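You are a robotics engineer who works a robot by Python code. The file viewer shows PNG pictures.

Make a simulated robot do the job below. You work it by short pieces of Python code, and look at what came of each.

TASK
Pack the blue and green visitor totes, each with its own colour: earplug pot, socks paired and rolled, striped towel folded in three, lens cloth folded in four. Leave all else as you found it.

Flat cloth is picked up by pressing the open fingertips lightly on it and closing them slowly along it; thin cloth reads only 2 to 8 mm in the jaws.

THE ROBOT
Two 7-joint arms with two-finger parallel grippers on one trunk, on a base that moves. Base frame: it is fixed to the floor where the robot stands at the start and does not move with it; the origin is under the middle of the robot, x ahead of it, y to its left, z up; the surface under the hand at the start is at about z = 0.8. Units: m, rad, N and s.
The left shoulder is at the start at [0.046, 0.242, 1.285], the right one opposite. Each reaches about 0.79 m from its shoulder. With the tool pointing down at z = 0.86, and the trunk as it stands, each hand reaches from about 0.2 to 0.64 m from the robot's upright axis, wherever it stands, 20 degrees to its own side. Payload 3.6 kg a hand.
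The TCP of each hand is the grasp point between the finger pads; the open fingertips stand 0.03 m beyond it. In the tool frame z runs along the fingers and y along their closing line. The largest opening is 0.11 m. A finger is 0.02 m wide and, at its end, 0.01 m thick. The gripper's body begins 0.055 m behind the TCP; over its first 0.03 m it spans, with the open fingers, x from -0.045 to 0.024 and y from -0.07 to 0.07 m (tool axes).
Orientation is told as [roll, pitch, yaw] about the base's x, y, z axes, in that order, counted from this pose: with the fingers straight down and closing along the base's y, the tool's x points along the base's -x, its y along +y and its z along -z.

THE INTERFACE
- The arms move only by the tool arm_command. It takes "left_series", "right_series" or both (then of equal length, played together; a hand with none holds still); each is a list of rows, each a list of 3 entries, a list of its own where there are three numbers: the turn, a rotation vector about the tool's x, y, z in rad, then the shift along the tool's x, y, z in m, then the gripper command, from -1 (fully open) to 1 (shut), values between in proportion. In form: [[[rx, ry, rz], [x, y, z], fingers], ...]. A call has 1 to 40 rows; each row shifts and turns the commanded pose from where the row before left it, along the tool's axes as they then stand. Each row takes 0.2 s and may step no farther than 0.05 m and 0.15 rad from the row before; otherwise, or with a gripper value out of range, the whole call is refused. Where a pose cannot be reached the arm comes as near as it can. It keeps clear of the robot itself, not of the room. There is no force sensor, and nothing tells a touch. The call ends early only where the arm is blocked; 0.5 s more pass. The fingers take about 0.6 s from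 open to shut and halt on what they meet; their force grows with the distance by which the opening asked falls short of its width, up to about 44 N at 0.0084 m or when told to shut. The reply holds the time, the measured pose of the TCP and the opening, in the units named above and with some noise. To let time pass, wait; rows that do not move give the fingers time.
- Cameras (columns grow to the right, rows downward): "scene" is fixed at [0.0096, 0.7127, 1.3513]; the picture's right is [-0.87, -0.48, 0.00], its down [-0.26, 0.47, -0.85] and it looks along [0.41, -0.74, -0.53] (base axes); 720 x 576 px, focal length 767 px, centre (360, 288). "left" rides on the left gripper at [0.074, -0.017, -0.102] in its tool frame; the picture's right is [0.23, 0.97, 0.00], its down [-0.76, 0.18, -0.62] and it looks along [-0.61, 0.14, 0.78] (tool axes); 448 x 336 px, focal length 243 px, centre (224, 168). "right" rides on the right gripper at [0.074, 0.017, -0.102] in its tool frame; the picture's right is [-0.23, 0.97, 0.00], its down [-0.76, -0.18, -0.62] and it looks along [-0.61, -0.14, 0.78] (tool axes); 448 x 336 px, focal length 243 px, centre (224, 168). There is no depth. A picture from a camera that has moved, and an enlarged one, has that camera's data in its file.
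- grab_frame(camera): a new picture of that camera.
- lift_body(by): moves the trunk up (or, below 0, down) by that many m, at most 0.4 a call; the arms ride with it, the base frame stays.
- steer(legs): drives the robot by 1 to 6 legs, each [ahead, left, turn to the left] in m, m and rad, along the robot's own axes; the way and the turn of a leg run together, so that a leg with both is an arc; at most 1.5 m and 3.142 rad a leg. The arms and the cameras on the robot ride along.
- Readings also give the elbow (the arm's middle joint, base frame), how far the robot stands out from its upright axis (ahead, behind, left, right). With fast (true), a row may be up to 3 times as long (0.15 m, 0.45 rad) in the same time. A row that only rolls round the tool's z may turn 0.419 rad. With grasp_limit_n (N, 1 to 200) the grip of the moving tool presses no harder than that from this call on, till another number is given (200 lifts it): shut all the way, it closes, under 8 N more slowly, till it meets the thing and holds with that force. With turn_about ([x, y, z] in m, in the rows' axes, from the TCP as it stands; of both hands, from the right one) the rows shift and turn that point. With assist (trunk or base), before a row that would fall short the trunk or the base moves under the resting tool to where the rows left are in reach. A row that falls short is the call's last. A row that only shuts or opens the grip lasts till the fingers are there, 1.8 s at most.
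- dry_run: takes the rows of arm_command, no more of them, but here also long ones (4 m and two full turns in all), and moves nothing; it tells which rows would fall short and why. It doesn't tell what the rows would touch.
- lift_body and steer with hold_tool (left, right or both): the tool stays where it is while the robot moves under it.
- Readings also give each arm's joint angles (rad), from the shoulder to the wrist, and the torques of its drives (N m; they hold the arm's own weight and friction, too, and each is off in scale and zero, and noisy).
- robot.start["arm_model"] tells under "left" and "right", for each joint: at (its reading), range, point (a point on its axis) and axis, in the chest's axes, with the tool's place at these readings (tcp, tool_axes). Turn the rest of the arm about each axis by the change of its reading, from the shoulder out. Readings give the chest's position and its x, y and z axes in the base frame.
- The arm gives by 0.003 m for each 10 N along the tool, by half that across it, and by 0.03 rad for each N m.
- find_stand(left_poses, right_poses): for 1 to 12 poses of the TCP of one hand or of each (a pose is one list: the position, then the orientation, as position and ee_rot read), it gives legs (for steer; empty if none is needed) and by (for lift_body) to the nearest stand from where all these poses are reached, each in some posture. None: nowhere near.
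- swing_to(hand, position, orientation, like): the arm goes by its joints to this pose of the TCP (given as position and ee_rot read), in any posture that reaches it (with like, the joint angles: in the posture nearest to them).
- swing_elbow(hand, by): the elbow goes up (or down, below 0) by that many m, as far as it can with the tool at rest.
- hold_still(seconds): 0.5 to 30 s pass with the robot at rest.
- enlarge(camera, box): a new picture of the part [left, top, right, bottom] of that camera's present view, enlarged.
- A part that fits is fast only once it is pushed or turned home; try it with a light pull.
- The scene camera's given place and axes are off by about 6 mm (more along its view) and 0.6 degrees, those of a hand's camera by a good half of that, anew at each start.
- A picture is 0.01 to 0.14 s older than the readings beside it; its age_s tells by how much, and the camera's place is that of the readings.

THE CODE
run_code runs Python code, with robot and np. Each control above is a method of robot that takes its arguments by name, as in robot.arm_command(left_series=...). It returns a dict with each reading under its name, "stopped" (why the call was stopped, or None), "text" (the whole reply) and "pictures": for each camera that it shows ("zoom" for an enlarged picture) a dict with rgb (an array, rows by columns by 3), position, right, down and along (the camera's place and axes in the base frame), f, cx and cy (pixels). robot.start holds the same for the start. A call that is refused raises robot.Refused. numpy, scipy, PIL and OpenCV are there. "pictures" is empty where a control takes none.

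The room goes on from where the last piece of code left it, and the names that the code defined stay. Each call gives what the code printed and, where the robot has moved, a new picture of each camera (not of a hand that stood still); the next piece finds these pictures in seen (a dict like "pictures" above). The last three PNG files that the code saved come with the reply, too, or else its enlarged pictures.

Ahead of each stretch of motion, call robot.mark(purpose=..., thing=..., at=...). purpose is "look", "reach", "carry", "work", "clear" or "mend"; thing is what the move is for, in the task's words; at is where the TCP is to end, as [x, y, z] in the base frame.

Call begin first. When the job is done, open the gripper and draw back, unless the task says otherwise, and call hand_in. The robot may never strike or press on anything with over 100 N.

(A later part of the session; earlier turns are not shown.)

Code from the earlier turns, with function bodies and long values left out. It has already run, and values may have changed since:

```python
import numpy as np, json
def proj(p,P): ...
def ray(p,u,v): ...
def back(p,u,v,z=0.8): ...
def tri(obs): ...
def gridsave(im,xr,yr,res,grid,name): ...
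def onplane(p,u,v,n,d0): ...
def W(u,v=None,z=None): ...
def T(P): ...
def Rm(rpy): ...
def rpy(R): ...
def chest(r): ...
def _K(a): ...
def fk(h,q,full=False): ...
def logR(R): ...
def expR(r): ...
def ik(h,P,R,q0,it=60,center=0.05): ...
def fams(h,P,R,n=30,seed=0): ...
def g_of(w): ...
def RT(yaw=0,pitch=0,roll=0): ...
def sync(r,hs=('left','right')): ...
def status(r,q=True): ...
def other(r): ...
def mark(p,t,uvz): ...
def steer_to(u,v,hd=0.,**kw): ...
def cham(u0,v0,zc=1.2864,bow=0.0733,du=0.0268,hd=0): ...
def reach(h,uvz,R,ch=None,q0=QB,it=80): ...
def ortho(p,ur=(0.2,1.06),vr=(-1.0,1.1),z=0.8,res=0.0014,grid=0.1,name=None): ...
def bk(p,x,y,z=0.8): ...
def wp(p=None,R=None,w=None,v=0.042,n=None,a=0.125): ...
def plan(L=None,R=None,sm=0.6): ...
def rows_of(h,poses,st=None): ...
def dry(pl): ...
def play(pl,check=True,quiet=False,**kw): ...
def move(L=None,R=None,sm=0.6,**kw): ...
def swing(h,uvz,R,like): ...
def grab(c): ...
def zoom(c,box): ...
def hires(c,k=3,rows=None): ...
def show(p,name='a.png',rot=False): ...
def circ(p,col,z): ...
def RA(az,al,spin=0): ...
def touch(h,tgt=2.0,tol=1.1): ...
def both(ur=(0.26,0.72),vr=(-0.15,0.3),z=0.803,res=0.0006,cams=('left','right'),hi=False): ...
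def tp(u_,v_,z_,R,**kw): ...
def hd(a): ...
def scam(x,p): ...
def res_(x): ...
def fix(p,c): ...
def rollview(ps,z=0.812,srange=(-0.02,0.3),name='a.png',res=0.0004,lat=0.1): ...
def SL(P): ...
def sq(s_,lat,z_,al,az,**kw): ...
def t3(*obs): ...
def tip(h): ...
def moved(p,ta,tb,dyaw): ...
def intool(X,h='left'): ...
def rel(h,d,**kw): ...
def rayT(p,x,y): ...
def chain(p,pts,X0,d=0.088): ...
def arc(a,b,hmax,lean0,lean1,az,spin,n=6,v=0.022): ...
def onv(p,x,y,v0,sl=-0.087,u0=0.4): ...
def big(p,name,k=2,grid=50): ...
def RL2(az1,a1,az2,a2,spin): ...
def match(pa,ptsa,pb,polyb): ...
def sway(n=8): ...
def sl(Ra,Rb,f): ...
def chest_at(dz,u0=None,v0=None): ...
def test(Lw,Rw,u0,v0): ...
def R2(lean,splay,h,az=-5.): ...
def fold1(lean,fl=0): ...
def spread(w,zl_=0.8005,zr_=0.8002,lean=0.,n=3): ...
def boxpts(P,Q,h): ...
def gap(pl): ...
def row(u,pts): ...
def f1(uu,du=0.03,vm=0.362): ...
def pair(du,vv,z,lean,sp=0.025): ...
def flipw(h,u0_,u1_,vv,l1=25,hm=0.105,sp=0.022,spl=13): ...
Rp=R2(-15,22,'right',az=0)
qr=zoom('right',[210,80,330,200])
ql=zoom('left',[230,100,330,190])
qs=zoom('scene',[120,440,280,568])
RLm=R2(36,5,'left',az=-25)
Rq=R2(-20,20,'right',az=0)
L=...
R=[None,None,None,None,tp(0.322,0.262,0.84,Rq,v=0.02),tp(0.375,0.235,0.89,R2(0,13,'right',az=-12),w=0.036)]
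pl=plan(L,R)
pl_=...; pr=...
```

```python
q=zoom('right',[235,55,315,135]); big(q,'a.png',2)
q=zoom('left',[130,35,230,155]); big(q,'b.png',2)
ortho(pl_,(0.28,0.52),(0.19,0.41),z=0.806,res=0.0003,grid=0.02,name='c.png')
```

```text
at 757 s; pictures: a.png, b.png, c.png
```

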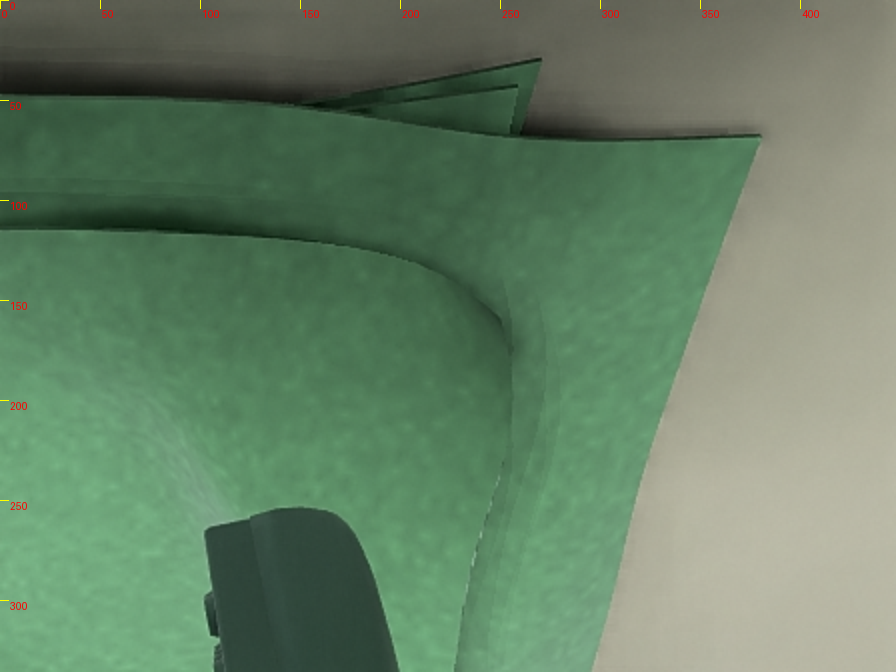

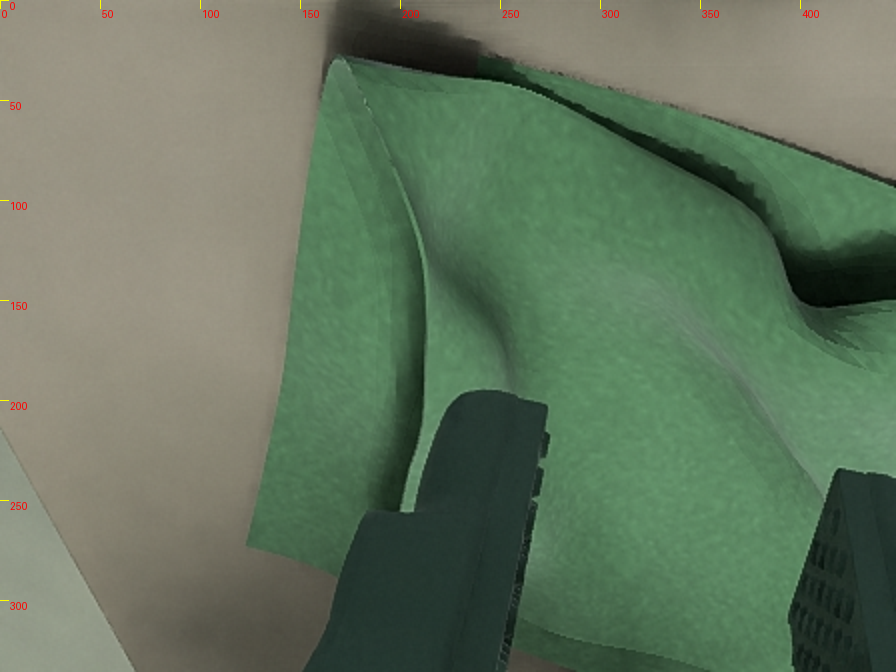

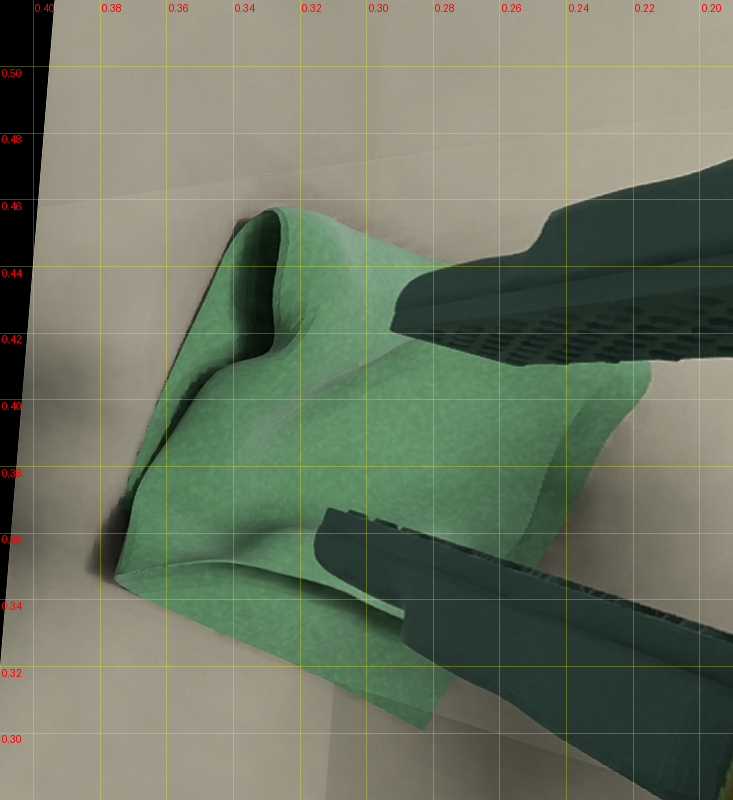

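```python
av=np.array([np.cos(np.radians(-22)),np.sin(np.radians(-22)),0]);nv=np.array([av[1],-av[0],0])
Rd=R2(0,7,'left',az=-22)
p0=np.array([0.426,0.329,0.8025]);p1=p0+0.026*av
L=[tp(p0[0]-0.004,p0[1]+0.004,0.845,Rd,w=0.0,v=0.025),tp(*p0,Rd,v=0.01),wp(n=1),tp(*p1,Rd,v=0.007)]
pl=plan(L,[None]*4);print(gap(pl))
if gap(pl).min()>0.012:
    mark('work','green lens cloth',(p1[0],p1[1],0.833))
    play({'left':pl['left']})
    pr=hires('right',3,2); show(pr,'a.png')
    ortho(pr,(0.28,0.52),(0.19,0.41),z=0.806,res=0.0003,grid=0.02,name='b.png')
    pl_=hires('left',2,2); show(pl_,'c.png')
```

```text
[0.044 0.038 0.029 0.031 0.032 0.029 0.03  0.032 0.033 0.034 0.032 0.031 0.031]
left uvz [0.4511 0.322  0.832 ] ypr [-112.     7.1   -0.3] w 0.0 err mm [-0.3 -0.7 -0.3] deg 0.3 [ 1.4   0.3  -1.86  1.62  1.7  -1.33 -0.19]
right uvz [0.3726 0.2281 0.9185] ypr [77.8 13.1 -0.1] w 0.0359 err mm [-1.  -0.3 -0.7] deg 0.3 [ 1.3   0.63 -1.61  2.24  1.57 -1.6   0.75]
t 759.9 base uv [0.041 0.299] hd 0.001 chest [0.082 0.299 1.224] bow 0.117
at 760 s; pictures: scene, left, a.png, b.png, c.png
```

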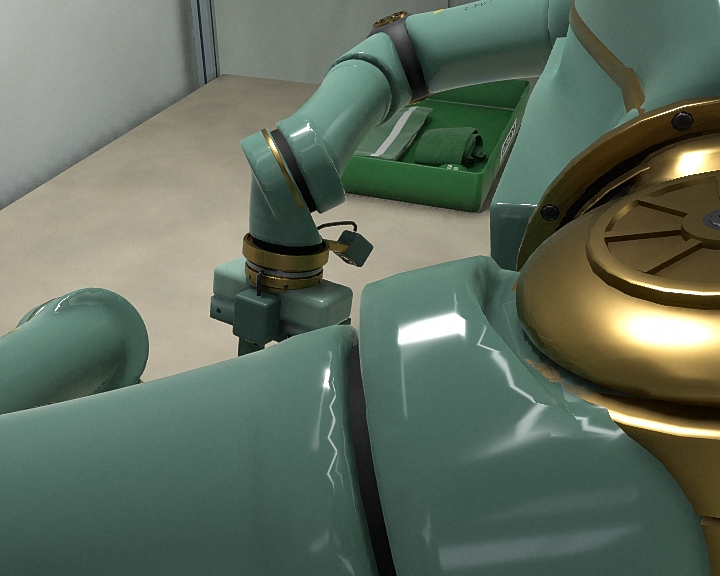

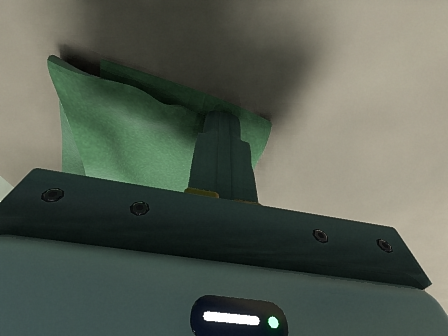

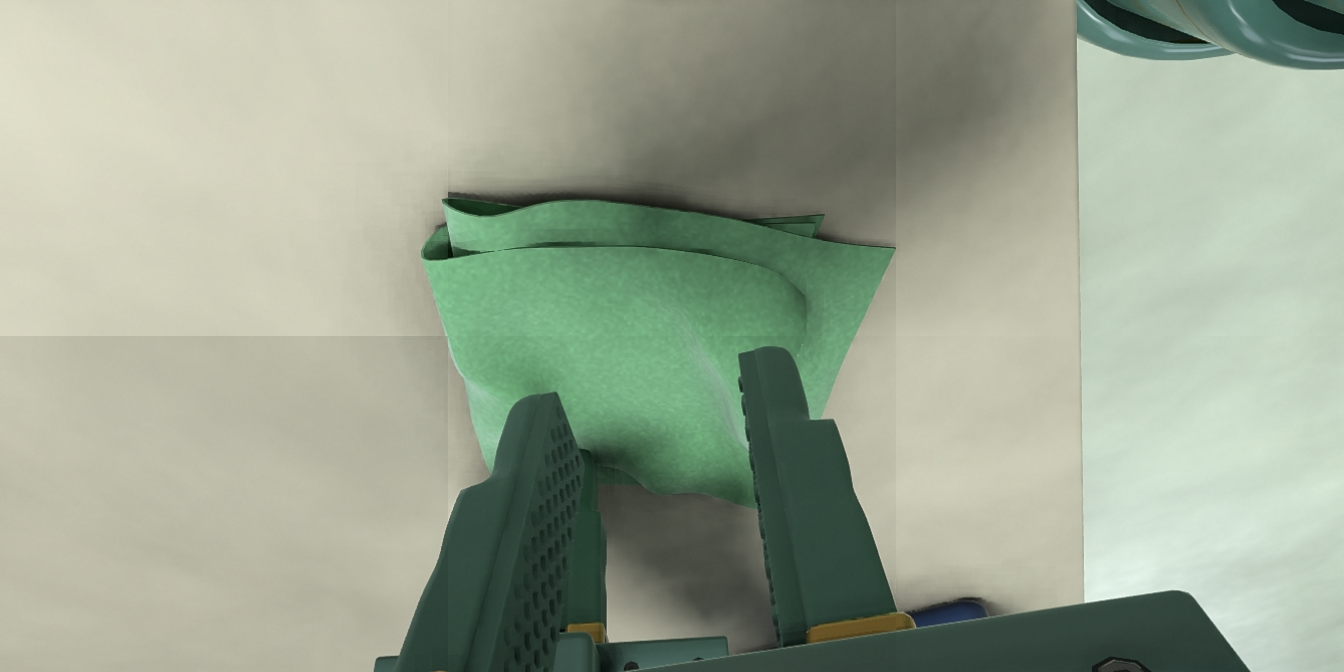

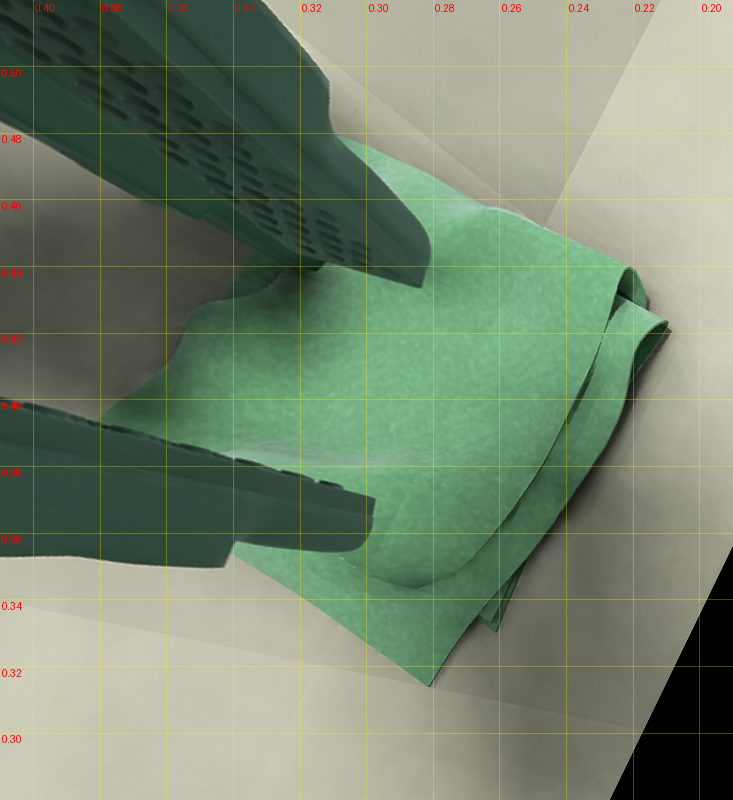

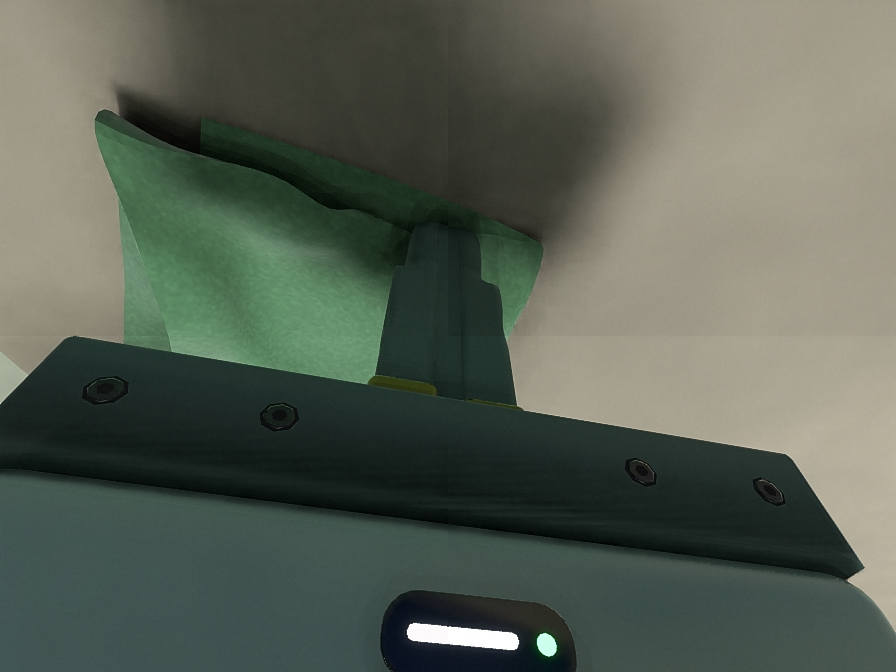

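```python
pl_=grab('left')
A_=bk(pl_,101,59.5,0.801);B_=bk(pl_,271.5,121.5,0.802);C_=bk(pl_,49,56.5,0.81)
av=(B_-A_);av[2]=0;av/=np.linalg.norm(av);nv=np.array([av[1],-av[0],0]);azp=np.degrees(np.arctan2(av[1],av[0]))
print(A_,B_,C_,azp,'len',np.dot(B_-A_,av),'overshoot',np.dot(A_-C_,av),'lateral',np.dot(C_-A_,nv),'finger from fold',np.dot(B_-tip('left'),av),np.dot(tip('left')-B_,nv))
Rd=R2(0,2.5,'left',az=-22)
q0=tip('left').copy();q0[2]=0.7992;q1=q0+0.021*av-0.002*nv
pl=plan([tp(*q0,Rd,n=2),wp(n=1)],[None]*2,sm=0);print(gap(pl))
mark('work','green lens cloth',(q1[0],q1[1],0.83))
r=play({'left':pl['left']})
e=touch('left');print('press',e)
if 1.5<e<4.5:
    move([tp(*q1,Rd,v=0.005)],None)
    pr=hires('right',3,2); show(pr,'a.png')
    ortho(pr,(0.28,0.52),(0.19,0.41),z=0.806,res=0.0003,grid=0.02,name='b.png')
    pl_=hires('left',2,2); show(pl_,'c.png')
```

```text
[0.3936 0.3683 0.801 ] [0.4789 0.3191 0.802 ] [0.3747 0.376  0.81  ] -29.923592408279646 len 0.09851481586657915 overshoot 0.02018608114837386 lateral 0.002724583026446659 finger from fold 0.0250577303097405 0.014275055339215564
[0.028 0.026 0.026]
left uvz [0.4507 0.32   0.8315] ypr [-112.1    2.5    0. ] w 0.0 err mm [ 0.2 -0.5  2.3] deg 0.1 [ 1.42  0.25 -1.89  1.61  1.69 -1.38 -0.11]
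right uvz [0.3722 0.228  0.9185] ypr [77.8 13.1 -0.2] w 0.0359 err mm [-1.4 -0.4 -0.7] deg 0.3 [ 1.3   0.63 -1.61  2.24  1.57 -1.6   0.75]
t 760.7 base uv [0.041 0.299] hd 0.001 chest [0.082 0.299 1.224] bow 0.116
press 2.328553352544227
left uvz [0.4696 0.3115 0.8314] ypr [-112.1    2.4   -0.1] w 0.0 err mm [-0.2 -0.2  2.2] deg 0.2 [ 1.42  0.21 -1.87  1.51  1.73 -1.39 -0.18]
right uvz [0.3723 0.2281 0.9186] ypr [77.8 13.1 -0.2] w 0.0359 err mm [-1.3 -0.3 -0.6] deg 0.3 [ 1.3   0.63 -1.61  2.24  1.57 -1.6   0.75]
t 762.2 base uv [0.041 0.299] hd 0.001 chest [0.082 0.299 1.224] bow 0.116
at 762 s; pictures: scene, left, a.png, b.png, c.png
```

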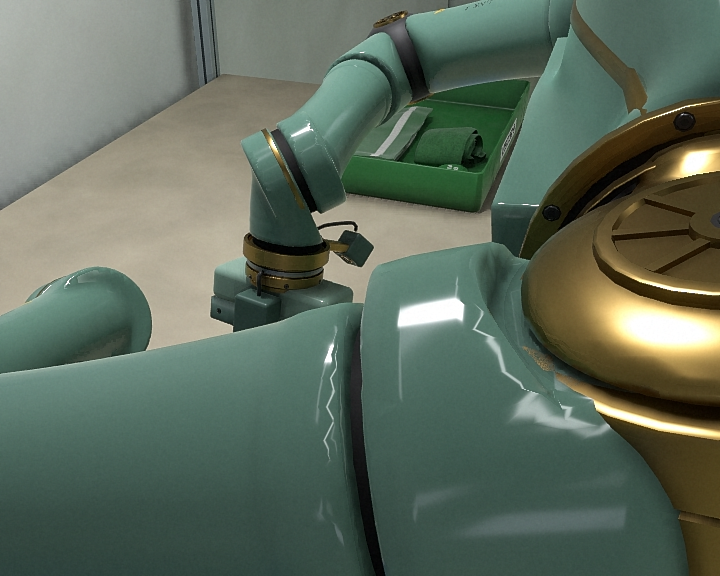

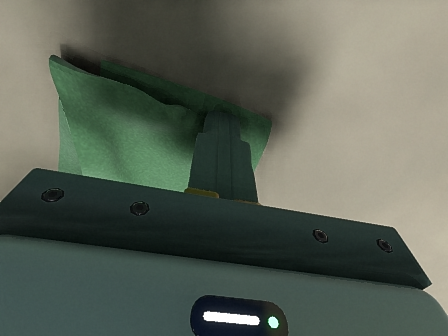

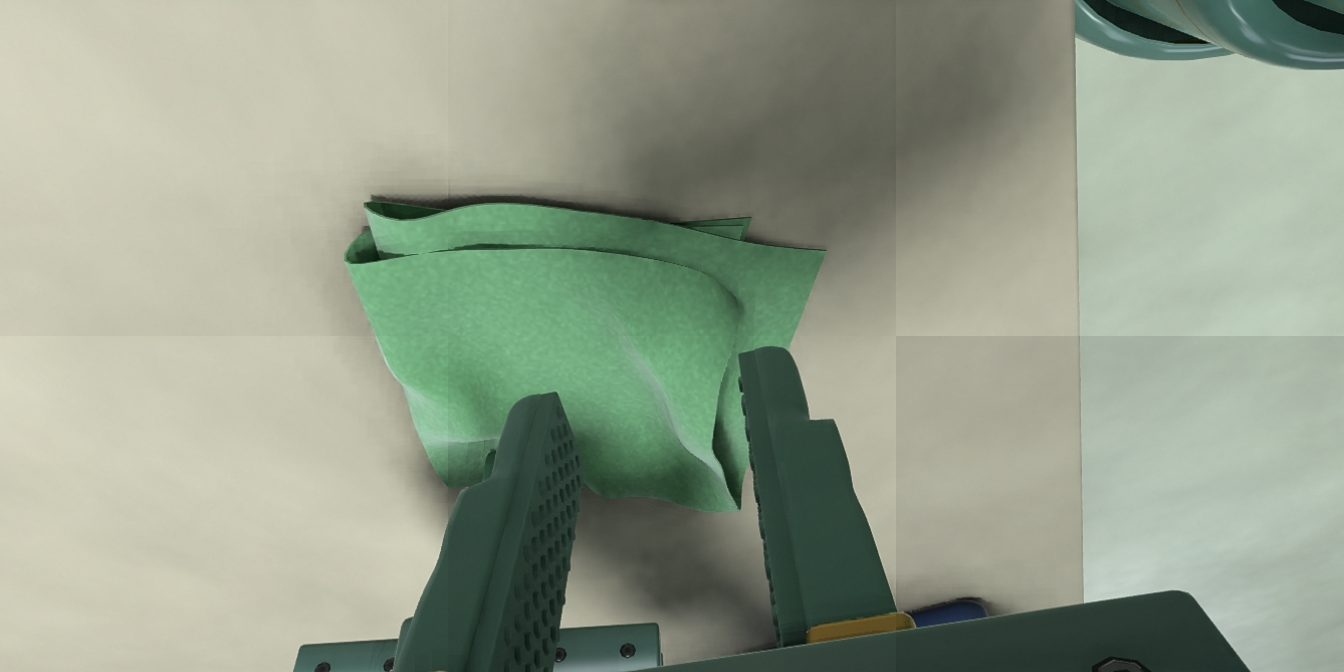

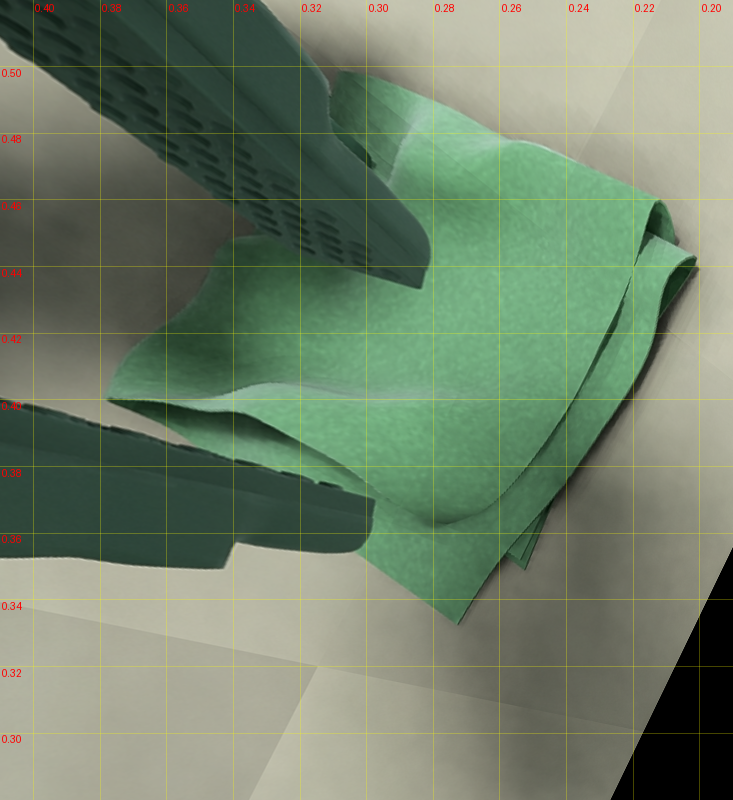

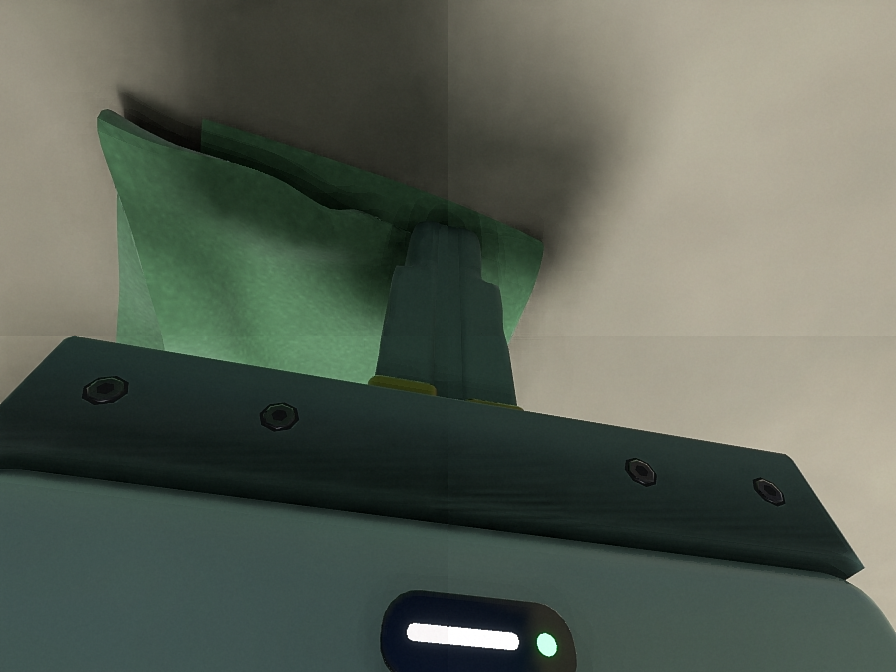

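```python
mark('mend','green lens cloth',(0.45,0.36,0.89))
Rd=R2(0,14,'left',az=-28)
pl=plan([tp(q1[0],q1[1]+0.002,0.825,R2(0,4,'left',az=-22),v=0.015),tp(0.452,0.345,0.865,Rd,v=0.025)],[None]*2);print(gap(pl))
play({'left':pl['left']})
pl_=hires('left',3,2); show(pl_,'a.png')
pr=hires('right',3,2)
ortho(pr,(0.31,0.53),(0.18,0.40),z=0.806,res=0.0003,grid=0.02,name='b.png')
ortho(pl_,(0.31,0.53),(0.18,0.40),z=0.806,res=0.0003,grid=0.02,name='c.png')
```

```text
[0.023 0.019 0.032 0.04  0.054 0.059]
left uvz [0.4553 0.3514 0.8943] ypr [-118.1   14.2    0. ] w 0.0 err mm [-0.1  0.   0.2] deg 0.2 [ 1.46  0.47 -1.75  1.76  1.88 -1.37 -0.4 ]
right uvz [0.3725 0.228  0.9185] ypr [77.8 13.1 -0.1] w 0.0359 err mm [-1.1 -0.4 -0.7] deg 0.3 [ 1.3   0.63 -1.61  2.24  1.57 -1.6   0.75]
t 764.1 base uv [0.041 0.299] hd 0.001 chest [0.082 0.299 1.224] bow 0.117
at 764 s; pictures: scene, left, a.png, b.png, c.png
```

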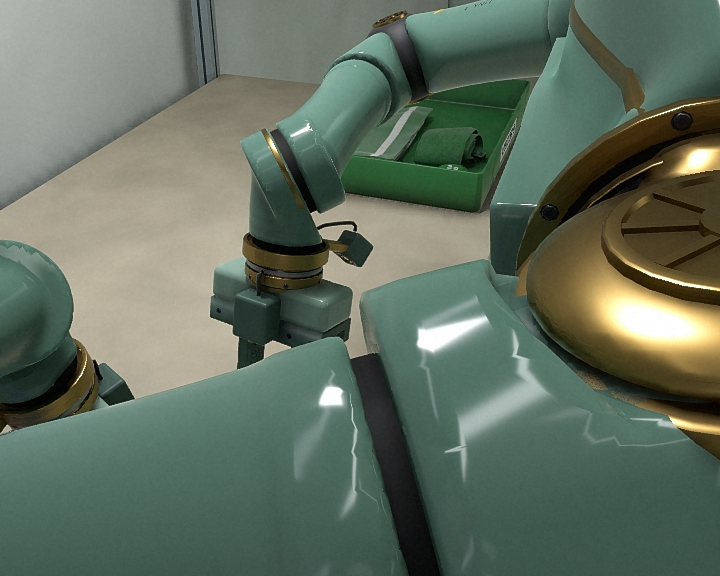

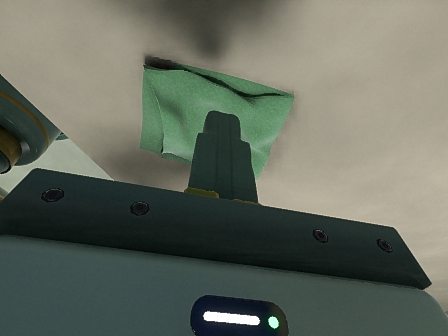

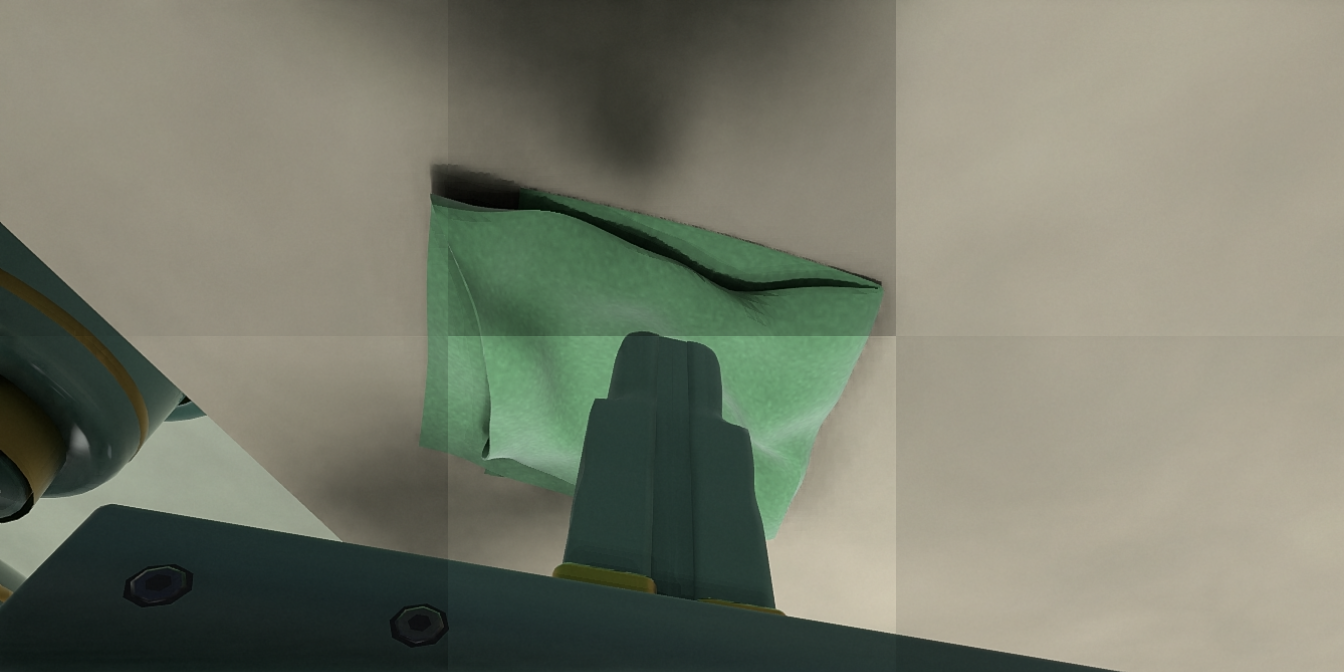

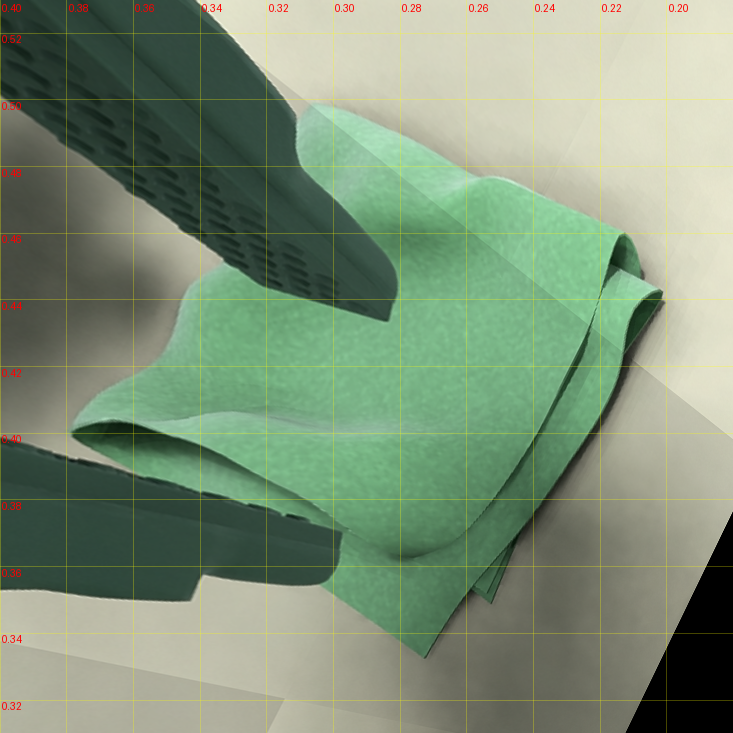

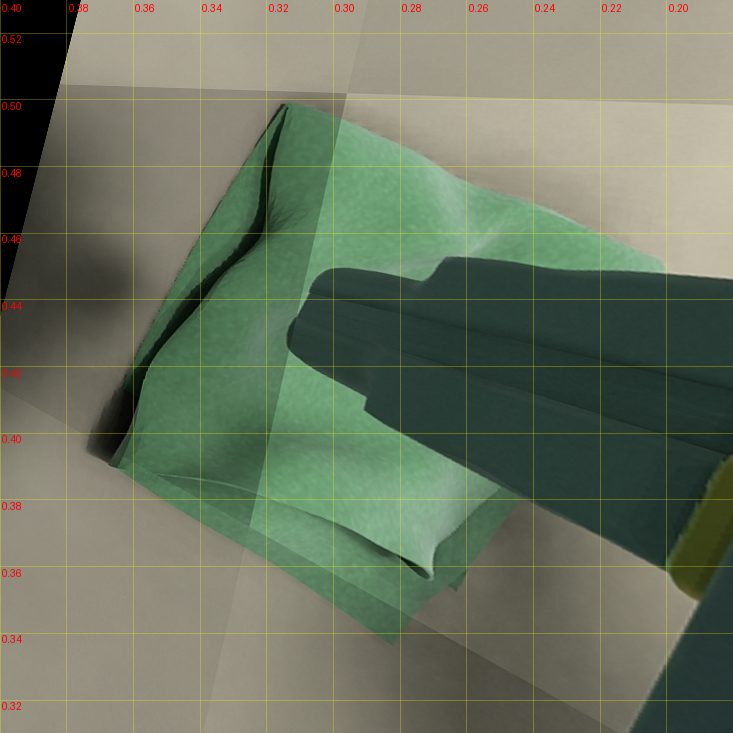

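```python
def layw(u_=0.385):
    P=[(-0.70,1.03,25),(-0.695,0.93,38),(-0.705,0.905,38),(-0.745,0.878,33),(-0.775,0.845,23),(-0.79,0.814,13)]
    return [tp(u_,v_,z_,RA(90,l,0)) for v_,z_,l in P]
for base in ((0.04,-0.55),(0.025,-0.55)):
    print(base,test([None]*6,layw(),*base)[:250])
for w_ in layw():
    pts=np.array([T(x) for x in boxpts(W(w_['p']),w_['R'],'right')])[20:]
    m=(pts[:,1]<-0.885)|(pts[:,0]<0.315)
    print(np.round(w_['p'],3),'min z over walls',pts[m,2].min().round(3) if m.any() else None,'min v',pts[:,1].min().round(3))
azf=-27.;af=np.array([np.cos(np.radians(azf)),np.sin(np.radians(azf)),0])
Rg=R2(-3.5,0,'right',az=azf)
F=np.array([0.473,0.258,0]);g0=F-0.013*af
L=[tp(0.44,0.42,0.93,R2(0,10,'left',az=-10)),tp(0.40,0.53,0.98,RT(-40,0)),None]
R=[tp(0.40,0.235,0.885,R2(-1,8,'right',az=-18)),tp(g0[0],g0[1],0.85,Rg,w=0.037),tp(g0[0],g0[1],0.80,Rg)]
pl=plan(L,R);print(gap(pl),dry(pl))
```

```text
(0.04, -0.55) every row is in reach
(0.025, -0.55) every row is in reach
[ 0.385 -0.713  1.057] min z over walls 1.142 min v -0.838
[ 0.385 -0.713  0.954] min z over walls 1.026 min v -0.872
[ 0.385 -0.723  0.929] min z over walls 1.001 min v -0.882
[ 0.385 -0.761  0.903] min z over walls 0.981 min v -0.908
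[ 0.385 -0.787  0.873] min z over walls 0.959 min v -0.906
[ 0.385 -0.797  0.843] min z over walls 0.936 min v -0.886
[0.063 0.082 0.099 0.1   0.098 0.098 0.101 0.105 0.109 0.114 0.121 0.13  0.143 0.148] every row is in reach
at 764 s; pictures: scene
```

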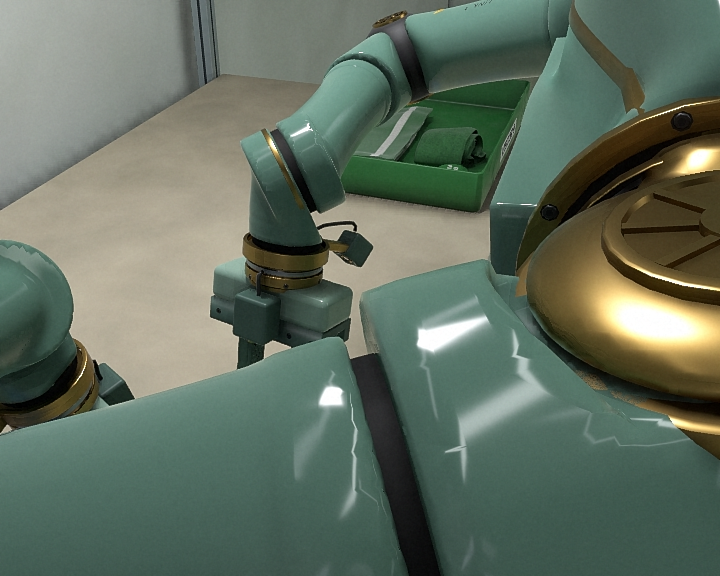

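```python
RLv=R2(0,18,'left',az=0)
L=[tp(0.44,0.41,0.92,R2(0,16,'left',az=-16),w=0.02),tp(0.41,0.47,0.97,RLv,w=0.04)]
R=[tp(0.405,0.237,0.885,R2(-1,8,'right',az=-18)),tp(g0[0],g0[1],0.845,Rg,w=0.037)]
mark('reach','green lens cloth',(g0[0],g0[1],0.83))
move(L,R)
pr=hires('right',2,2); show(pr,'a.png')
ortho(pr,(0.39,0.53),(0.18,0.34),z=0.804,res=0.0002,grid=0.02,name='b.png')
print(g0)
```

```text
left uvz [0.4101 0.4792 0.9988] ypr [-90.   18.   -0.2] w 0.0403 err mm [ 0.1 -0.   0.3] deg 0.2 [ 1.69  1.04 -1.73  2.25  1.98 -1.36 -0.  ]
right uvz [0.4621 0.2631 0.8736] ypr [63.2 -0.1  3.6] w 0.0359 err mm [-1.  -0.  -1.3] deg 0.3 [ 1.34  0.32 -1.65  1.65  1.8  -1.68  0.76]
t 765.7 base uv [0.041 0.299] hd 0.001 chest [0.082 0.299 1.225] bow 0.116
[0.4614 0.2639 0.    ]
at 766 s; pictures: scene, right, left, a.png, b.png
```

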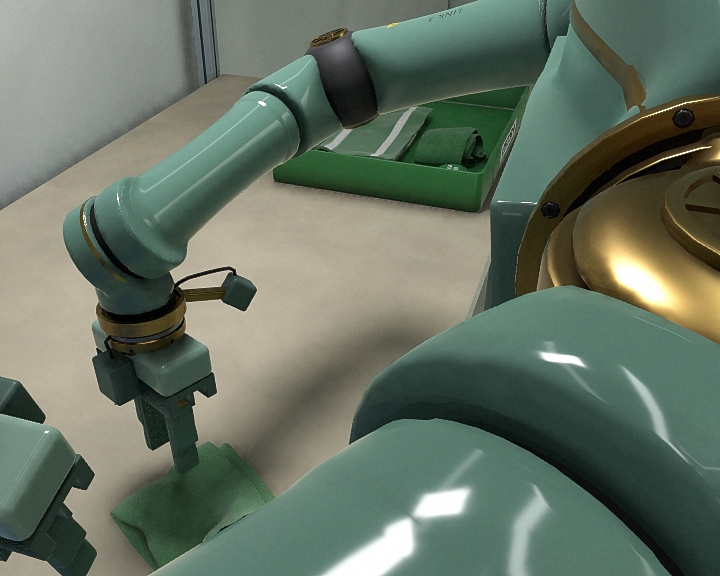

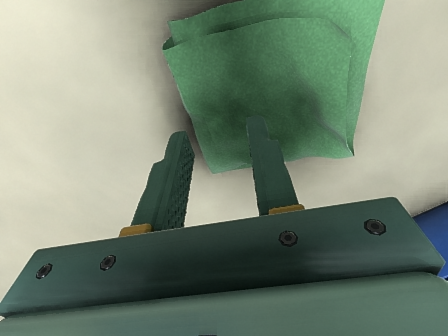

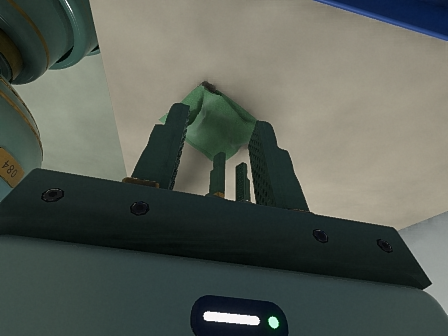

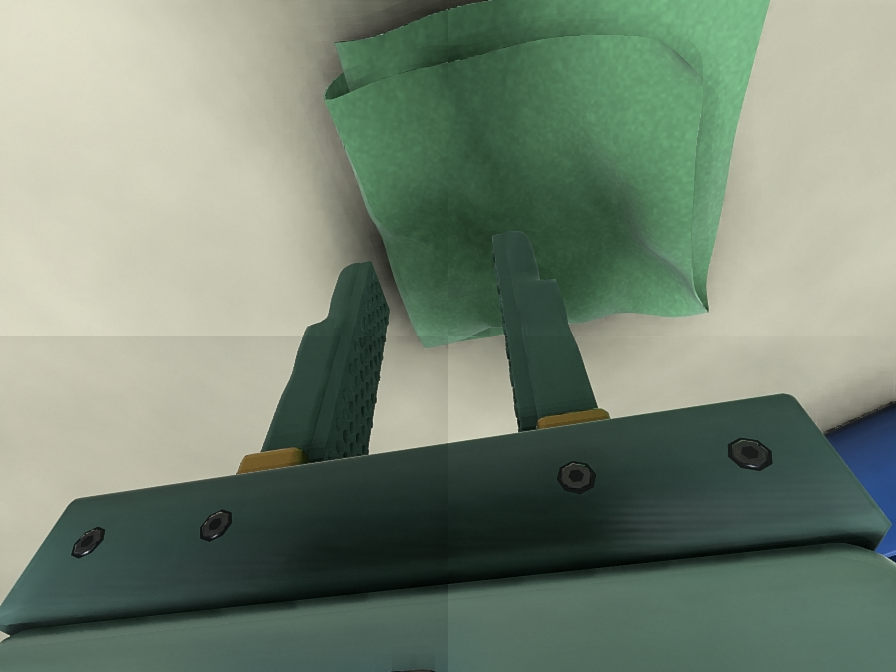

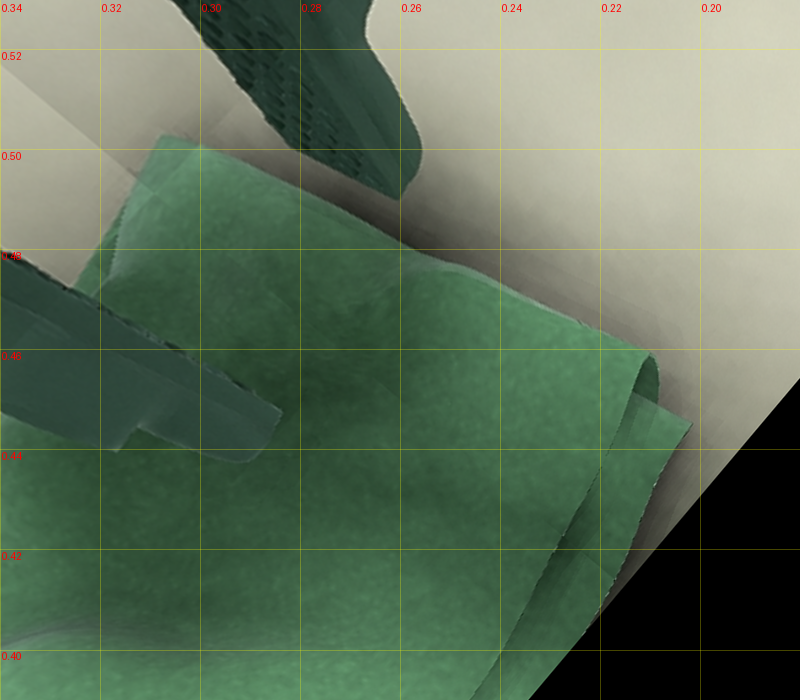

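```python
azf=-24.5;af=np.array([np.cos(np.radians(azf)),np.sin(np.radians(azf)),0])
Rg=R2(-3.5,0,'right',az=azf)
g0=np.array([0.477,0.2535,0])-0.0135*af;g0[2]=0.7985
move(None,[tp(g0[0],g0[1],0.818,Rg,w=0.039,v=0.015),tp(*g0,Rg,v=0.008)])
e=touch('right');print('press',e)
pr=hires('right',2,2); show(pr,'a.png')
q=zoom('scene',[90,400,290,560]); show(q,'b.png')
```

```text
left uvz [0.4093 0.4793 0.9993] ypr [-90.  18.   0.] w 0.0403 err mm [-0.7  0.   0.8] deg 0.0 [ 1.69  1.04 -1.73  2.25  1.97 -1.36 -0.  ]
right uvz [0.4658 0.2578 0.8308] ypr [65.3 -0.   3. ] w 0.0387 err mm [-0.5 -0.5  2.4] deg 0.5 [ 1.25  0.3  -1.66  1.56  1.69 -1.61  0.64]
t 767.5 base uv [0.041 0.299] hd 0.001 chest [0.081 0.299 1.225] bow 0.115
press 2.3559560473439545
at 768 s; pictures: scene, right, a.png, b.png
```

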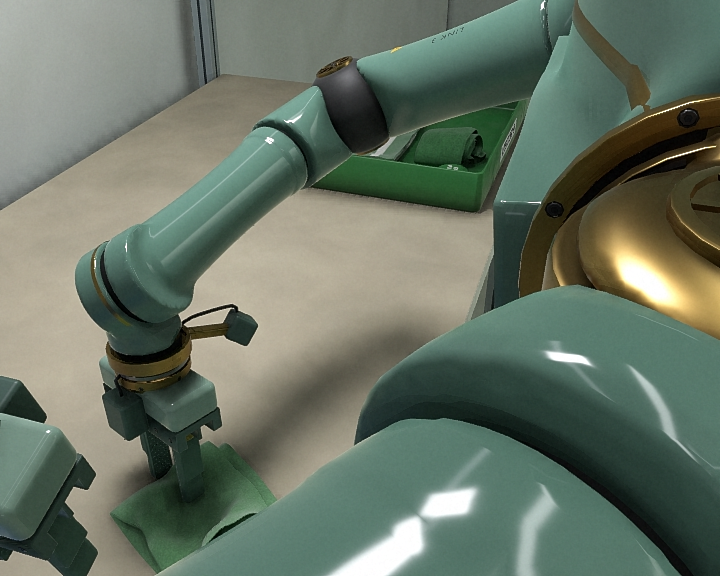

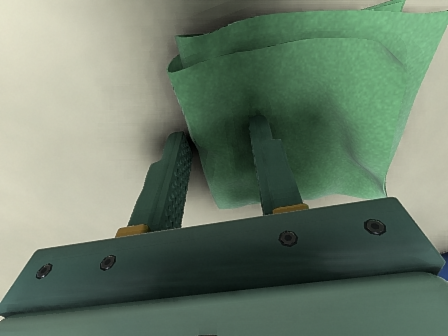

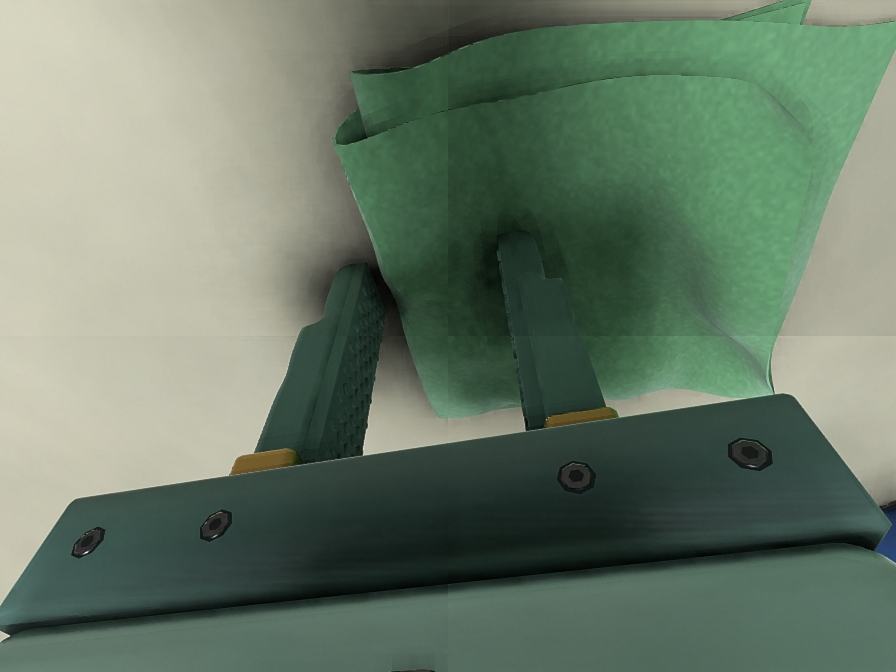

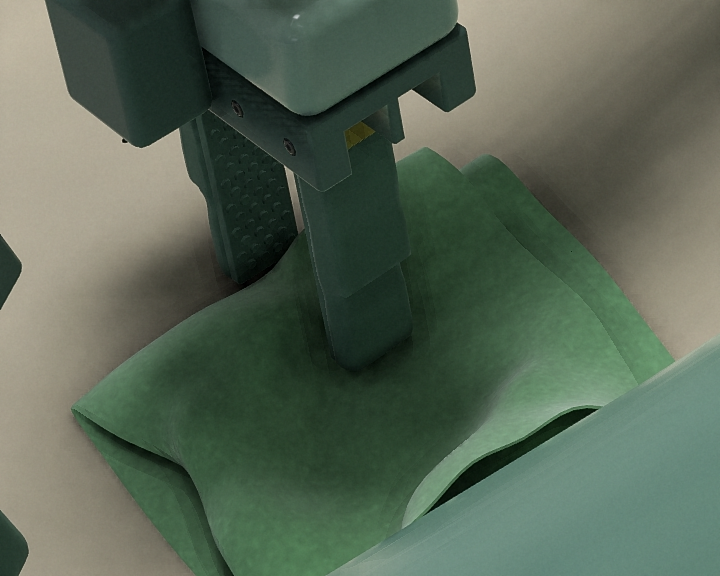

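```python
g1=g0-0.012*af
mark('work','green lens cloth',(g1[0],g1[1],0.83))
move(None,[wp(w=0.029,n=2),tp(*g1,Rg,w=0.0,n=7),wp(n=2)],sm=0)
pr=hires('right',2,2); show(pr,'a.png')
q=zoom('scene',[90,400,290,560]); show(q,'b.png')
```

```text
left uvz [0.4094 0.4796 0.9992] ypr [-90.  18.   0.] w 0.0403 err mm [-0.6  0.3  0.7] deg 0.0 [ 1.69  1.04 -1.73  2.25  1.97 -1.36 -0.  ]
right uvz [0.4553 0.264  0.8313] ypr [65.6  0.1  3.4] w 0.0026 err mm [-0.1  0.7  2.9] deg 0.2 [ 1.25  0.3  -1.66  1.59  1.69 -1.62  0.67]
t 770.3 base uv [0.041 0.299] hd 0.001 chest [0.081 0.299 1.225] bow 0.115
at 770 s; pictures: scene, right, a.png, b.png
```

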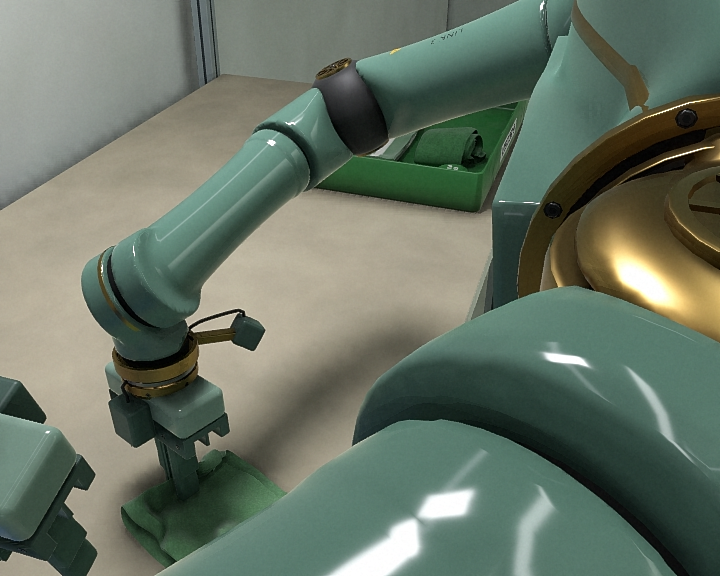

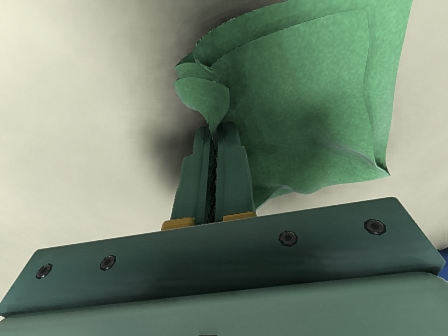

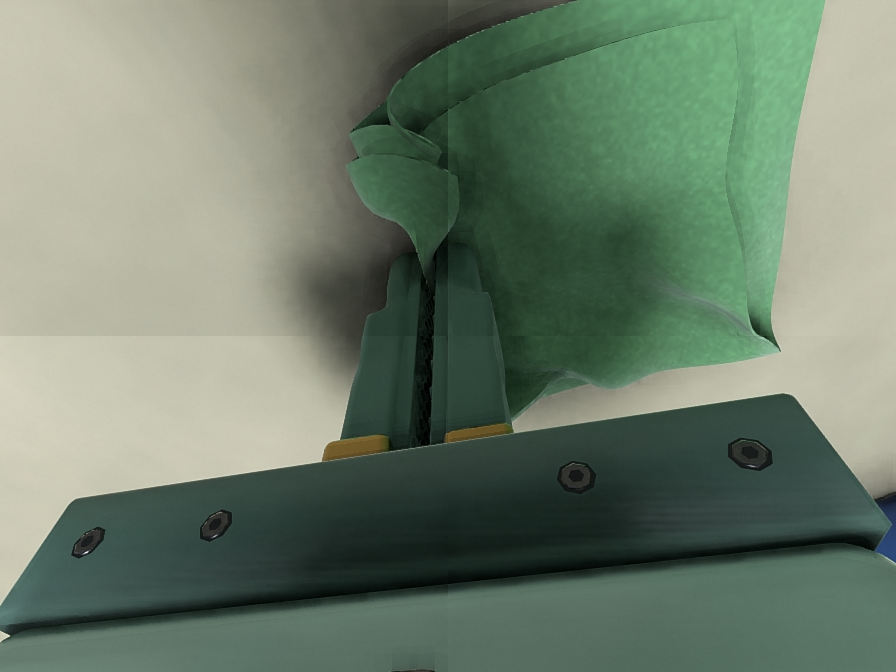

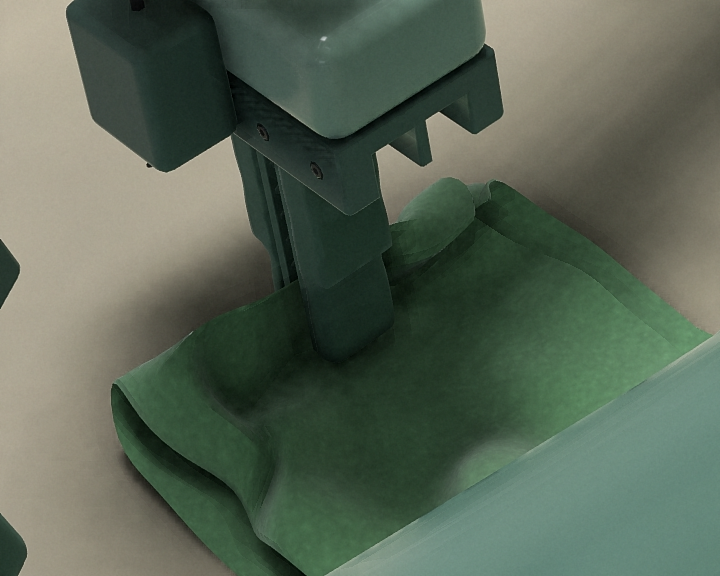

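```python
mark('carry','green lens cloth',(0.42,0.25,0.98))
p1=g1-0.004*af;p2=g1-0.025*af;p3=g1-0.04*af
move(None,[tp(p1[0],p1[1],0.83,R2(-6,0,'right',az=azf),v=0.014),tp(p2[0],p2[1],0.885,R2(-12,0,'right',az=azf-8),v=0.022),tp(p3[0],p3[1]-0.02,0.95,R2(-15,0,'right',az=azf-25),v=0.028)])
pr=hires('right',2,2); show(pr,'a.png')
q=zoom('scene',[90,320,340,520]); show(q,'b.png')
q=zoom('left',[150,60,310,200]); big(q,'c.png',2)
```

```text
left uvz [0.4097 0.4794 0.9988] ypr [-90.   18.   -0.1] w 0.0403 err mm [-0.3  0.1  0.3] deg 0.1 [ 1.69  1.04 -1.73  2.26  1.98 -1.36 -0.  ]
right uvz [0.4214 0.2545 0.9789] ypr [40.4 -0.  15. ] w 0.0026 err mm [-1.1 -0.2 -0.1] deg 0.1 [ 1.52  0.49 -1.57  1.93  2.1  -1.65  1.21]
t 772.5 base uv [0.041 0.299] hd 0.001 chest [0.082 0.299 1.224] bow 0.117
at 773 s; pictures: scene, right, a.png, b.png, c.png
```

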